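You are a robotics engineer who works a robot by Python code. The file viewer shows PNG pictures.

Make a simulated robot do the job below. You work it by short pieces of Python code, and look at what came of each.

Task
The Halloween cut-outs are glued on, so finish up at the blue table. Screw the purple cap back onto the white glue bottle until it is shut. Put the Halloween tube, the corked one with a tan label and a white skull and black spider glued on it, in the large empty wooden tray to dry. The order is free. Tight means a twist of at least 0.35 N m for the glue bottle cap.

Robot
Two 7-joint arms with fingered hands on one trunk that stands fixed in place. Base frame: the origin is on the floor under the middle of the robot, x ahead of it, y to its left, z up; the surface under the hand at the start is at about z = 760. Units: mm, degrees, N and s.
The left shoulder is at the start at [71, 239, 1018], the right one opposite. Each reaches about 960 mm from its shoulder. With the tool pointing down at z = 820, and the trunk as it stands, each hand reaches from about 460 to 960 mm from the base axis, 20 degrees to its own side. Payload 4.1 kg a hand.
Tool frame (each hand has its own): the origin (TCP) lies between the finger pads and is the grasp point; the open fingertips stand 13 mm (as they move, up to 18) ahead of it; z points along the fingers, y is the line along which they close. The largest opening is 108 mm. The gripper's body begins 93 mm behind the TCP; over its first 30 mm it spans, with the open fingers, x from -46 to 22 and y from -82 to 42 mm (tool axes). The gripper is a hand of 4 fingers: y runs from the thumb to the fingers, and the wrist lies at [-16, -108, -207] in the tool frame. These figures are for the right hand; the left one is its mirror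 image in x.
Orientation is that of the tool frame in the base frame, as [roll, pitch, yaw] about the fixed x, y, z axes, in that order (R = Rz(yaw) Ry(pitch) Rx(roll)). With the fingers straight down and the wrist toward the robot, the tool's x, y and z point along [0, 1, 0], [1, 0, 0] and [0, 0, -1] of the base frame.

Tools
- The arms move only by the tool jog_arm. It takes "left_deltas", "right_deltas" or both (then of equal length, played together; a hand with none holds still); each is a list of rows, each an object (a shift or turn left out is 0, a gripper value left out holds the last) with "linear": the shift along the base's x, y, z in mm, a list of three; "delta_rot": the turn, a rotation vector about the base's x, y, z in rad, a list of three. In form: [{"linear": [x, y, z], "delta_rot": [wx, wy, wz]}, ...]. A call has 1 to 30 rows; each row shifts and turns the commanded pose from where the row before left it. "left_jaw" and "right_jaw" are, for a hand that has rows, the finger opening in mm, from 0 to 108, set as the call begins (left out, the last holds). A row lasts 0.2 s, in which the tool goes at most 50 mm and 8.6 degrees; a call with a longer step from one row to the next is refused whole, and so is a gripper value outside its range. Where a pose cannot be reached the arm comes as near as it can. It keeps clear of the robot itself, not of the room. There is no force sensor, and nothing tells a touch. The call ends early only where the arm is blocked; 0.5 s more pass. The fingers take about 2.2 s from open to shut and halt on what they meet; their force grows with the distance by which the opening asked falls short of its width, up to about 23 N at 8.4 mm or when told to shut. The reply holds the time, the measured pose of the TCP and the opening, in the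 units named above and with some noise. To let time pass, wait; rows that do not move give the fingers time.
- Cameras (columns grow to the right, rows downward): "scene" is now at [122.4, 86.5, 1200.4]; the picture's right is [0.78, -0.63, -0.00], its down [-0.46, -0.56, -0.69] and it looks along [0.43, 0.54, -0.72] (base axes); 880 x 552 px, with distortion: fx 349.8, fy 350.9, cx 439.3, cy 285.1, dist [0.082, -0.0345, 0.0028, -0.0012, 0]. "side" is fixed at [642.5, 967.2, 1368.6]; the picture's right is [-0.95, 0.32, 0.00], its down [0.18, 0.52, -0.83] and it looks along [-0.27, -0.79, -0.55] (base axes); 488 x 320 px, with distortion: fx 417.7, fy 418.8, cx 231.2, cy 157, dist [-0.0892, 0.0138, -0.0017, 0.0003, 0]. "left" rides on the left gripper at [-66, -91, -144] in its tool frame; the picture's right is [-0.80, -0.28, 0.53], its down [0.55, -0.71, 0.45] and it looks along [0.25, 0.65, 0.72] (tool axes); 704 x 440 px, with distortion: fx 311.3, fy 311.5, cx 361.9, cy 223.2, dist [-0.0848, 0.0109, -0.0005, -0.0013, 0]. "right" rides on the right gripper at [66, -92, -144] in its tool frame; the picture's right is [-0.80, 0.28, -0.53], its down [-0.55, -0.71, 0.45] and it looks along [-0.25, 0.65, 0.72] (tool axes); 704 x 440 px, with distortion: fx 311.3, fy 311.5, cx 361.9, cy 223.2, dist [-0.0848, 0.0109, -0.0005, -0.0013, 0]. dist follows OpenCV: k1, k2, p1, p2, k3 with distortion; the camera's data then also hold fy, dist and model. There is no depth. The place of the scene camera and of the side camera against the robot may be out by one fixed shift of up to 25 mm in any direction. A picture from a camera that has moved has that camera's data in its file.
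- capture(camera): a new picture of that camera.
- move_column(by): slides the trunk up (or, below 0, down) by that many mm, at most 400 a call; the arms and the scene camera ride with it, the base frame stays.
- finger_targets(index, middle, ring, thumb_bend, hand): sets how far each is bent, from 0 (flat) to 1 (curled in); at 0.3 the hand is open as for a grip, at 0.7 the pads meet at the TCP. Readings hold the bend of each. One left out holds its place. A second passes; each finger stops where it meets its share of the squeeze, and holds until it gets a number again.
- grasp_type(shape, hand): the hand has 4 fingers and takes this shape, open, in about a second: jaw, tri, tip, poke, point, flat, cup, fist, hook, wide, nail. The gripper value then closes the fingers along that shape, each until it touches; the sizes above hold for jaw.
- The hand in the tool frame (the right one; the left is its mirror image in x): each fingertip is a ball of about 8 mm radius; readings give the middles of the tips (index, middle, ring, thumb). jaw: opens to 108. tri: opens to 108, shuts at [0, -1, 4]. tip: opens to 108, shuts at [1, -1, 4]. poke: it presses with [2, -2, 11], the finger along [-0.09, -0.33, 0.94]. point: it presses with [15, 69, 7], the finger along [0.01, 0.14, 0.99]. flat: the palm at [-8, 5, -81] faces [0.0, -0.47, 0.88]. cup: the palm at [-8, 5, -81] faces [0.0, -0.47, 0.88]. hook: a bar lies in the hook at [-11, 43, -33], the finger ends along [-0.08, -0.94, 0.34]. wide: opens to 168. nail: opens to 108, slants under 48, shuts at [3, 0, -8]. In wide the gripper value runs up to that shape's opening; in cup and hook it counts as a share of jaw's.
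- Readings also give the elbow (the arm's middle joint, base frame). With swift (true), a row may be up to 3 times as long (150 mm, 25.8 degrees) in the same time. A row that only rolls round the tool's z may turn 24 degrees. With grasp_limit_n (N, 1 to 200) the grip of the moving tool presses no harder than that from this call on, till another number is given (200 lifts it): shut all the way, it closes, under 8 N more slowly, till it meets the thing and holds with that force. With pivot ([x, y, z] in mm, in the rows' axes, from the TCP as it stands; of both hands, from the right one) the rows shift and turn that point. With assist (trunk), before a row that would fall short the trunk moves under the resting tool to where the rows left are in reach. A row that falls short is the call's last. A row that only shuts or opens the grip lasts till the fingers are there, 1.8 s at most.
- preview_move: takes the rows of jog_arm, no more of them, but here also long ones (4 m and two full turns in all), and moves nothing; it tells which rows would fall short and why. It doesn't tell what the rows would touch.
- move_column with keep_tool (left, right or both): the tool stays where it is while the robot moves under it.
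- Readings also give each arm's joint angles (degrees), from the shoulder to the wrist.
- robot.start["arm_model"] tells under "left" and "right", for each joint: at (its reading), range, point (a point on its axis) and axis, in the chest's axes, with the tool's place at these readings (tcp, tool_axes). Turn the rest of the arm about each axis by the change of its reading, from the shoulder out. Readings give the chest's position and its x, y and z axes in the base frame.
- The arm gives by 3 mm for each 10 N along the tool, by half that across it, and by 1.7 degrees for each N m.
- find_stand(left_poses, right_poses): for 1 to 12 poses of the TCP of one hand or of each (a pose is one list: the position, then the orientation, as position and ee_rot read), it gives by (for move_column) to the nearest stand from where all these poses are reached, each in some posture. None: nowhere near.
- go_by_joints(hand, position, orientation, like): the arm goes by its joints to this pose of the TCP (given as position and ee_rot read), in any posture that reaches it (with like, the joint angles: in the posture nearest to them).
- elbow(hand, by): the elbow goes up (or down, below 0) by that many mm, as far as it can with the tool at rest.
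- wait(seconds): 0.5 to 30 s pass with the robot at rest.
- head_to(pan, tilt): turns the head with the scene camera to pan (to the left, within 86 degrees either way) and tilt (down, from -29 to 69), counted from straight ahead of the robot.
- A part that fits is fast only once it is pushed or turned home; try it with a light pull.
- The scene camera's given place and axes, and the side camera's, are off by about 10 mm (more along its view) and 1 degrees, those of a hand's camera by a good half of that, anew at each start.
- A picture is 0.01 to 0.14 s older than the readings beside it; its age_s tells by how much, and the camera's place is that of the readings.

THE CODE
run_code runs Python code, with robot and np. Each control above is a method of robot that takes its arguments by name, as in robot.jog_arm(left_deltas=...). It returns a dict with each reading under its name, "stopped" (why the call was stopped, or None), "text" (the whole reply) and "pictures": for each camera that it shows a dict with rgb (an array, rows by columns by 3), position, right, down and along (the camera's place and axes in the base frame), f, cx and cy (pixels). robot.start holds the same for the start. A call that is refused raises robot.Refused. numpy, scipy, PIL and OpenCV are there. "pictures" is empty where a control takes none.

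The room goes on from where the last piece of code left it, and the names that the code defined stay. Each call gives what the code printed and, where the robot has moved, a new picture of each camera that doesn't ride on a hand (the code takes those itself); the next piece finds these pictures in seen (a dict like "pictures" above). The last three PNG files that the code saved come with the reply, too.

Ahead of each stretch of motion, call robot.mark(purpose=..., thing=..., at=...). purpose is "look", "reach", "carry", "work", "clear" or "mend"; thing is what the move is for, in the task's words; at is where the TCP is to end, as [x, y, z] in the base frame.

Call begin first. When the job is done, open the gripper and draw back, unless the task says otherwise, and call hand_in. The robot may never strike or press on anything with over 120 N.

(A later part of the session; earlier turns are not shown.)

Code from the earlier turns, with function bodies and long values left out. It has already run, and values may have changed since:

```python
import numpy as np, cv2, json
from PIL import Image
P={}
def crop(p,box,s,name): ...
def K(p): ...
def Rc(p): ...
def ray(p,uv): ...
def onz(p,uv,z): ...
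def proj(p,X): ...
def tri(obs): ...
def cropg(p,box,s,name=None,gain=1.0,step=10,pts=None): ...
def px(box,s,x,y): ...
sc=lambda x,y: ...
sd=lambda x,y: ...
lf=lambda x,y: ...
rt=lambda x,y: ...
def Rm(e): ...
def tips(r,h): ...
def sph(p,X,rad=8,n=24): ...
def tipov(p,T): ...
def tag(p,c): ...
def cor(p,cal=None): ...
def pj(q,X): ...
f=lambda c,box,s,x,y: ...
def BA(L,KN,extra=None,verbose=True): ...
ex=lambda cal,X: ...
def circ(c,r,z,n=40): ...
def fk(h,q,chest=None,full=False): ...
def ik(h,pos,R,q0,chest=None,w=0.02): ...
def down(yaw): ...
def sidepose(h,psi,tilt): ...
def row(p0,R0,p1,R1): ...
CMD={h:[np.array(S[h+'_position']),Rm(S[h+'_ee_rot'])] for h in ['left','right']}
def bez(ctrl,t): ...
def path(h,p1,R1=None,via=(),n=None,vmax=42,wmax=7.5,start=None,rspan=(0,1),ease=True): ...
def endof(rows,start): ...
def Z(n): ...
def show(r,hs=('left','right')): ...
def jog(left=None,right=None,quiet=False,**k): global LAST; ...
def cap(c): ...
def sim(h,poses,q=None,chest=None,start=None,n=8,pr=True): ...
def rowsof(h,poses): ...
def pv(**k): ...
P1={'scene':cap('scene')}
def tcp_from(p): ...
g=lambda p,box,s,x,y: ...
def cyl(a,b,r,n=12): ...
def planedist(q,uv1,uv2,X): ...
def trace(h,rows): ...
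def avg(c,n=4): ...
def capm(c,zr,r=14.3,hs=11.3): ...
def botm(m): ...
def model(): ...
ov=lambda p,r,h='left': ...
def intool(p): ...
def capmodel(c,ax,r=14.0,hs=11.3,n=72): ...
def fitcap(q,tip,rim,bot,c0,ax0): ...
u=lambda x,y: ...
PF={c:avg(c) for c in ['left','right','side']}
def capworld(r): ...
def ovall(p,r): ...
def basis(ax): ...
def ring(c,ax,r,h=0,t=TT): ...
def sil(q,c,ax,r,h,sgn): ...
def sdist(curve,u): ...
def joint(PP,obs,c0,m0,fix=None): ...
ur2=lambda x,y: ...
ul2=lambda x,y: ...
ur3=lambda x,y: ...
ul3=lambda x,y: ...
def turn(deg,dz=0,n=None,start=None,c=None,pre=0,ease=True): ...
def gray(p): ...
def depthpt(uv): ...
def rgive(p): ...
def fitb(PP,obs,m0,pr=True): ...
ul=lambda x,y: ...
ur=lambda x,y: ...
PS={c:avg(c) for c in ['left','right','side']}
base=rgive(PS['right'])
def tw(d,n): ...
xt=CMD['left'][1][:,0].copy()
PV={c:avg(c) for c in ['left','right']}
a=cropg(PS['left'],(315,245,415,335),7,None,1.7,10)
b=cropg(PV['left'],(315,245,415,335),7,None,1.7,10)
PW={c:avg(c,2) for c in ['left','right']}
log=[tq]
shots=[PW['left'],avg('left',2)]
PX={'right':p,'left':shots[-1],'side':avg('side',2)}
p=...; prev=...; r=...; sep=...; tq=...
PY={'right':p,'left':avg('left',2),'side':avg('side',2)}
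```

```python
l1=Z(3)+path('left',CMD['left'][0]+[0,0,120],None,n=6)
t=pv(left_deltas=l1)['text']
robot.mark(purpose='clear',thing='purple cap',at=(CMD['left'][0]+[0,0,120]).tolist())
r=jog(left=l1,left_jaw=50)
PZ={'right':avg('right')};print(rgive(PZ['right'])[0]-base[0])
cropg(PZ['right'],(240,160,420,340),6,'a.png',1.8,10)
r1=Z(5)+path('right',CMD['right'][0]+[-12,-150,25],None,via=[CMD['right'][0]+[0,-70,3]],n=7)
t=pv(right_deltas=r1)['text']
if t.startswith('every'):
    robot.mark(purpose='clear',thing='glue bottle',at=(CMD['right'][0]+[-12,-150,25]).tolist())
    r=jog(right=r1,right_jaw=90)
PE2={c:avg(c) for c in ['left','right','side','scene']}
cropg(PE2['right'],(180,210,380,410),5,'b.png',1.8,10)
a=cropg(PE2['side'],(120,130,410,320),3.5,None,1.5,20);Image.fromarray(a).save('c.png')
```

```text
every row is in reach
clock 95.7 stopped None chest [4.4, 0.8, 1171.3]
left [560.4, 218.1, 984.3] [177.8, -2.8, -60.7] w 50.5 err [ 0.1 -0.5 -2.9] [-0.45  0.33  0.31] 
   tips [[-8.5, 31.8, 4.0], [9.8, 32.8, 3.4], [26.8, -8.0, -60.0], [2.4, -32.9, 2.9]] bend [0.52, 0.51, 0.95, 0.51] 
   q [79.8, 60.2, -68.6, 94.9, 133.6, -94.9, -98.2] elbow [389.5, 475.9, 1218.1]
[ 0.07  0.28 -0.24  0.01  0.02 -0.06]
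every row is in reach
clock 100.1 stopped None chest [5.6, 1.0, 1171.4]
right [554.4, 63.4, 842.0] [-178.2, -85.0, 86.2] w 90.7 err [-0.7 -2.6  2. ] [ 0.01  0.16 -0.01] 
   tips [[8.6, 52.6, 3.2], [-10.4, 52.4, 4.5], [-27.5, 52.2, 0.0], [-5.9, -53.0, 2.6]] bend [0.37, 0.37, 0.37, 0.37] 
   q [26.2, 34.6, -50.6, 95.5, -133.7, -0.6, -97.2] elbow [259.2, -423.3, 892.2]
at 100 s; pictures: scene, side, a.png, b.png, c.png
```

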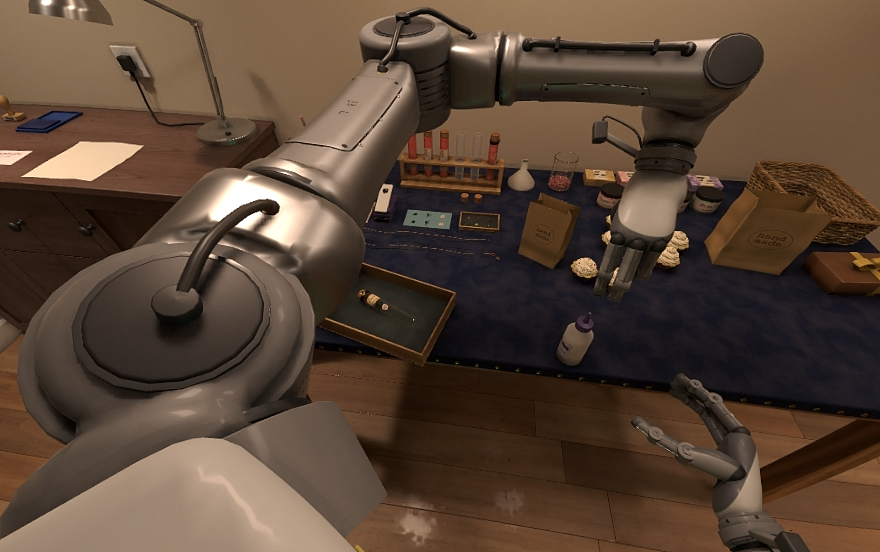

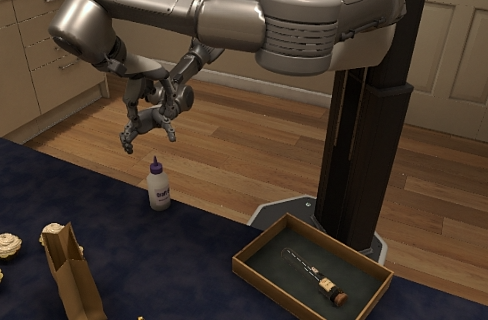

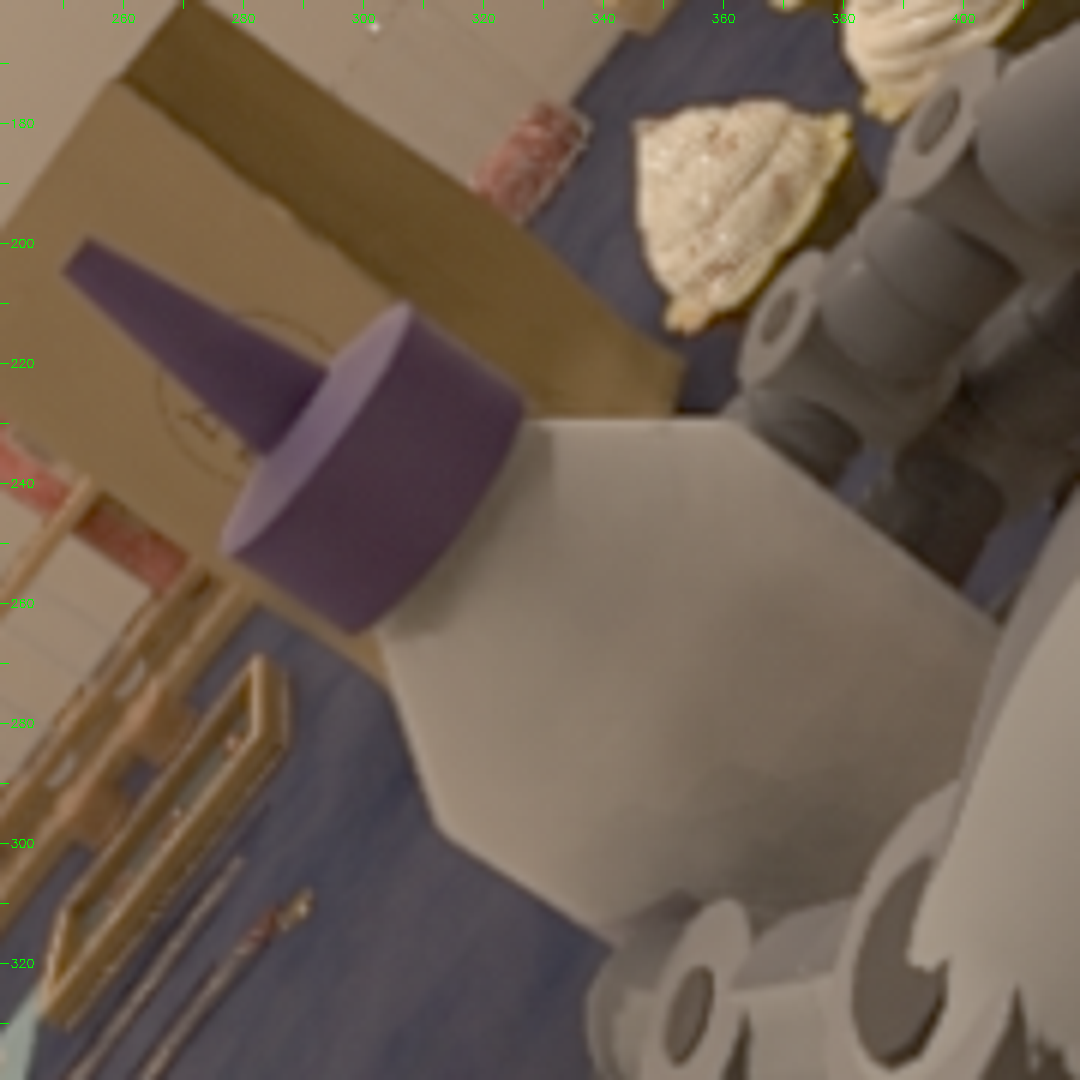

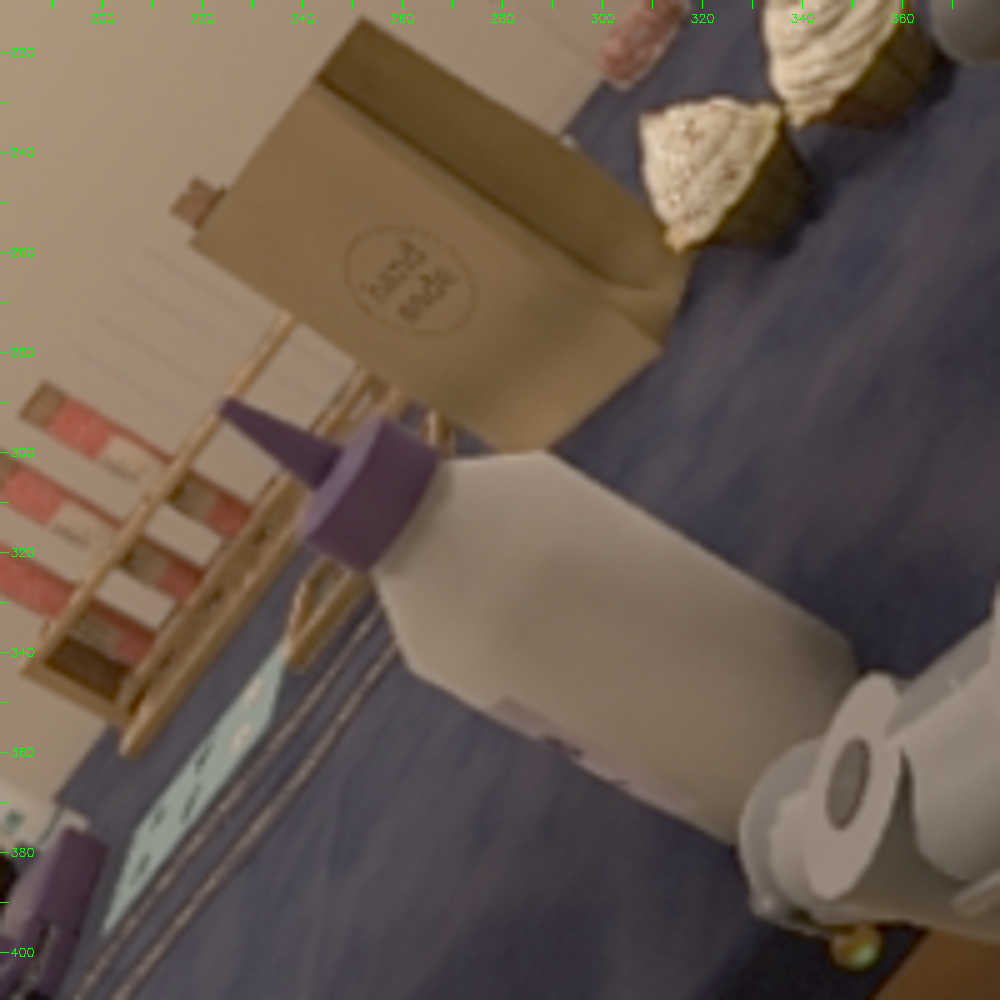

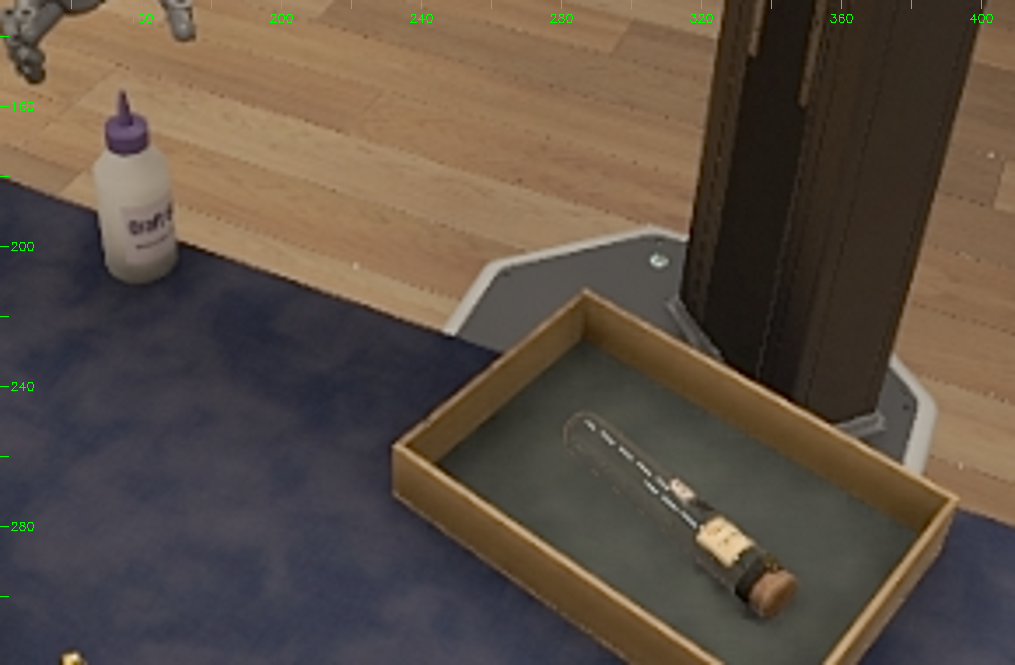

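```python
a=cropg(P1['scene'],(290,120,880,380),2.2,None,1.5,0);b=cropg(PE2['scene'],(290,120,880,380),2.2,None,1.5,0);Image.fromarray(np.vstack([a,b])).save('a.png')
a=cropg(P['side'],(0,140,420,320),3,None,1.3,0);b=cropg(PE2['side'],(0,140,420,320),3,None,1.3,0);Image.fromarray(np.vstack([a,b])).save('b.png')
```

```text
at 100 s; pictures: a.png, b.png
```

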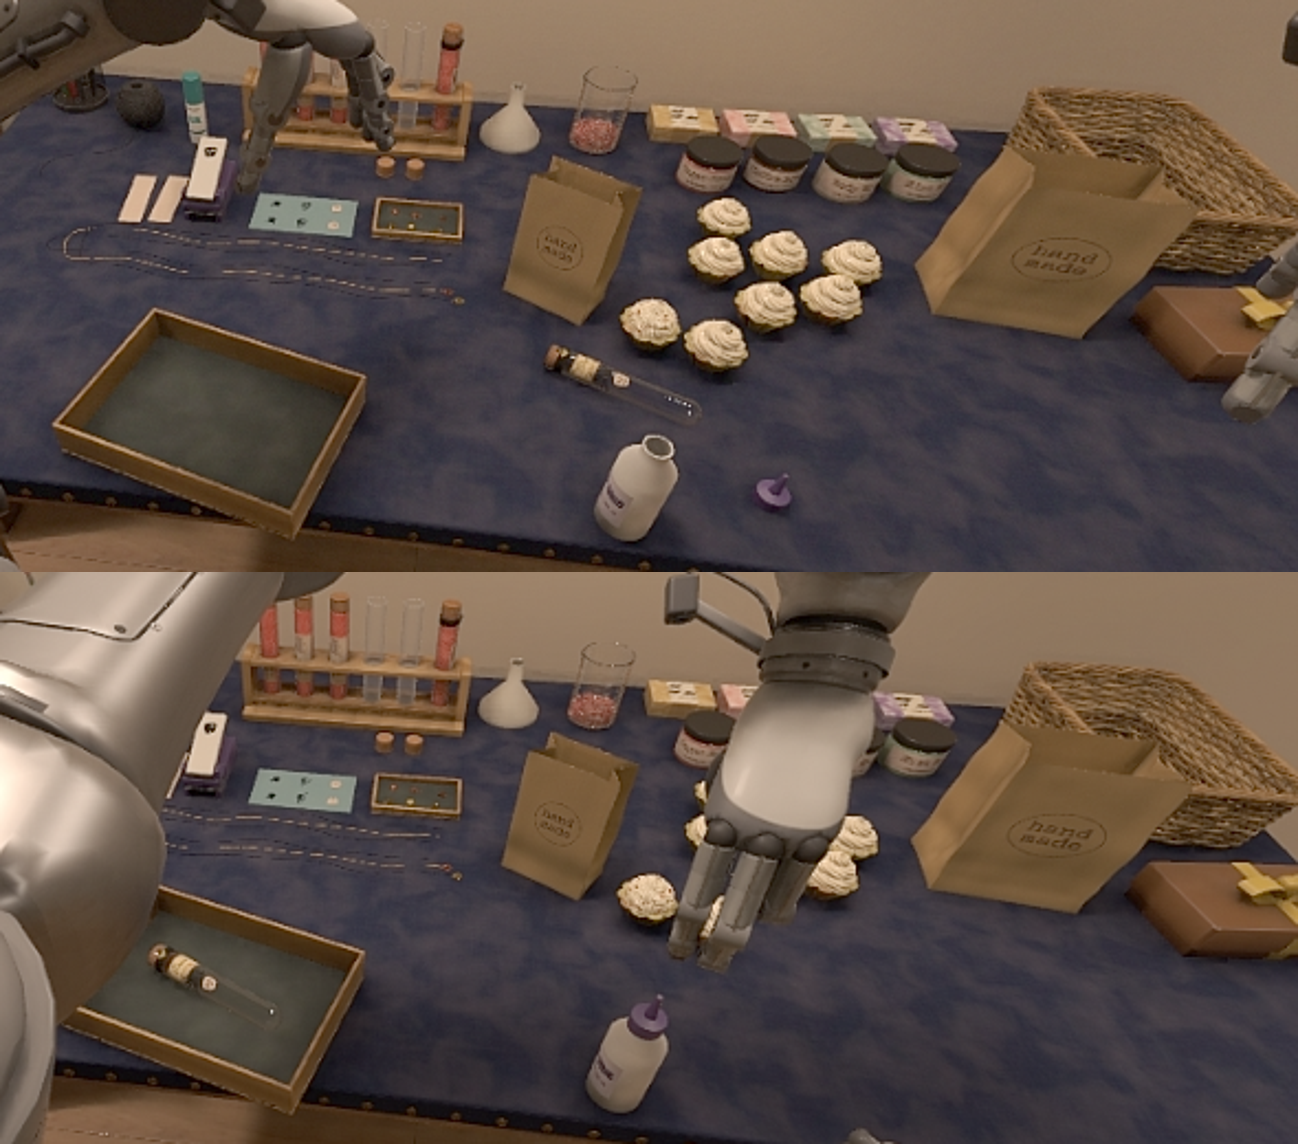

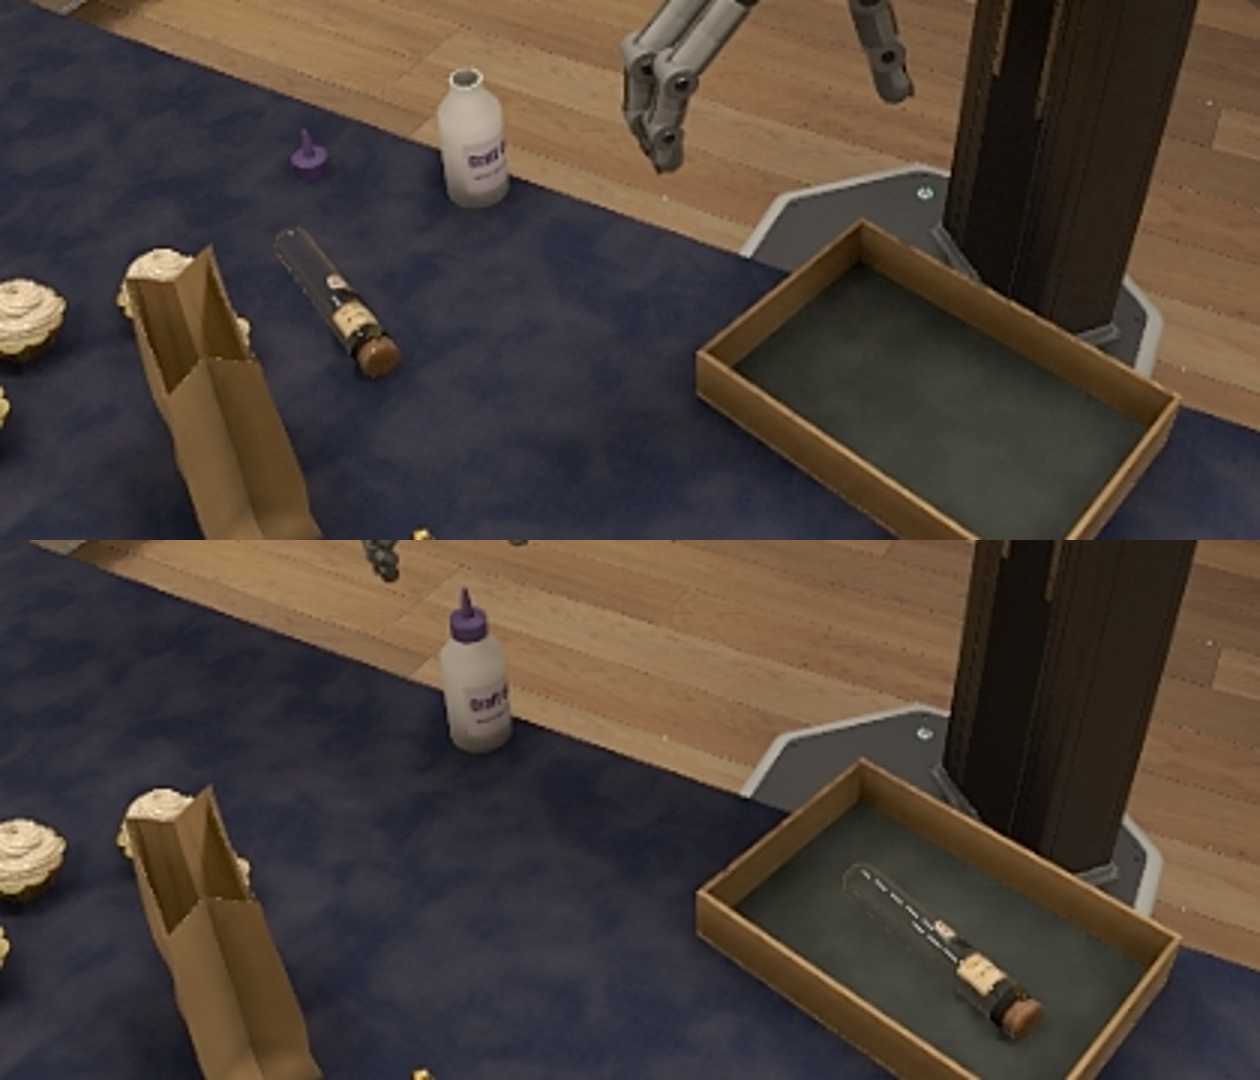

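Request:
hand_in()

```text
Handed in.
```

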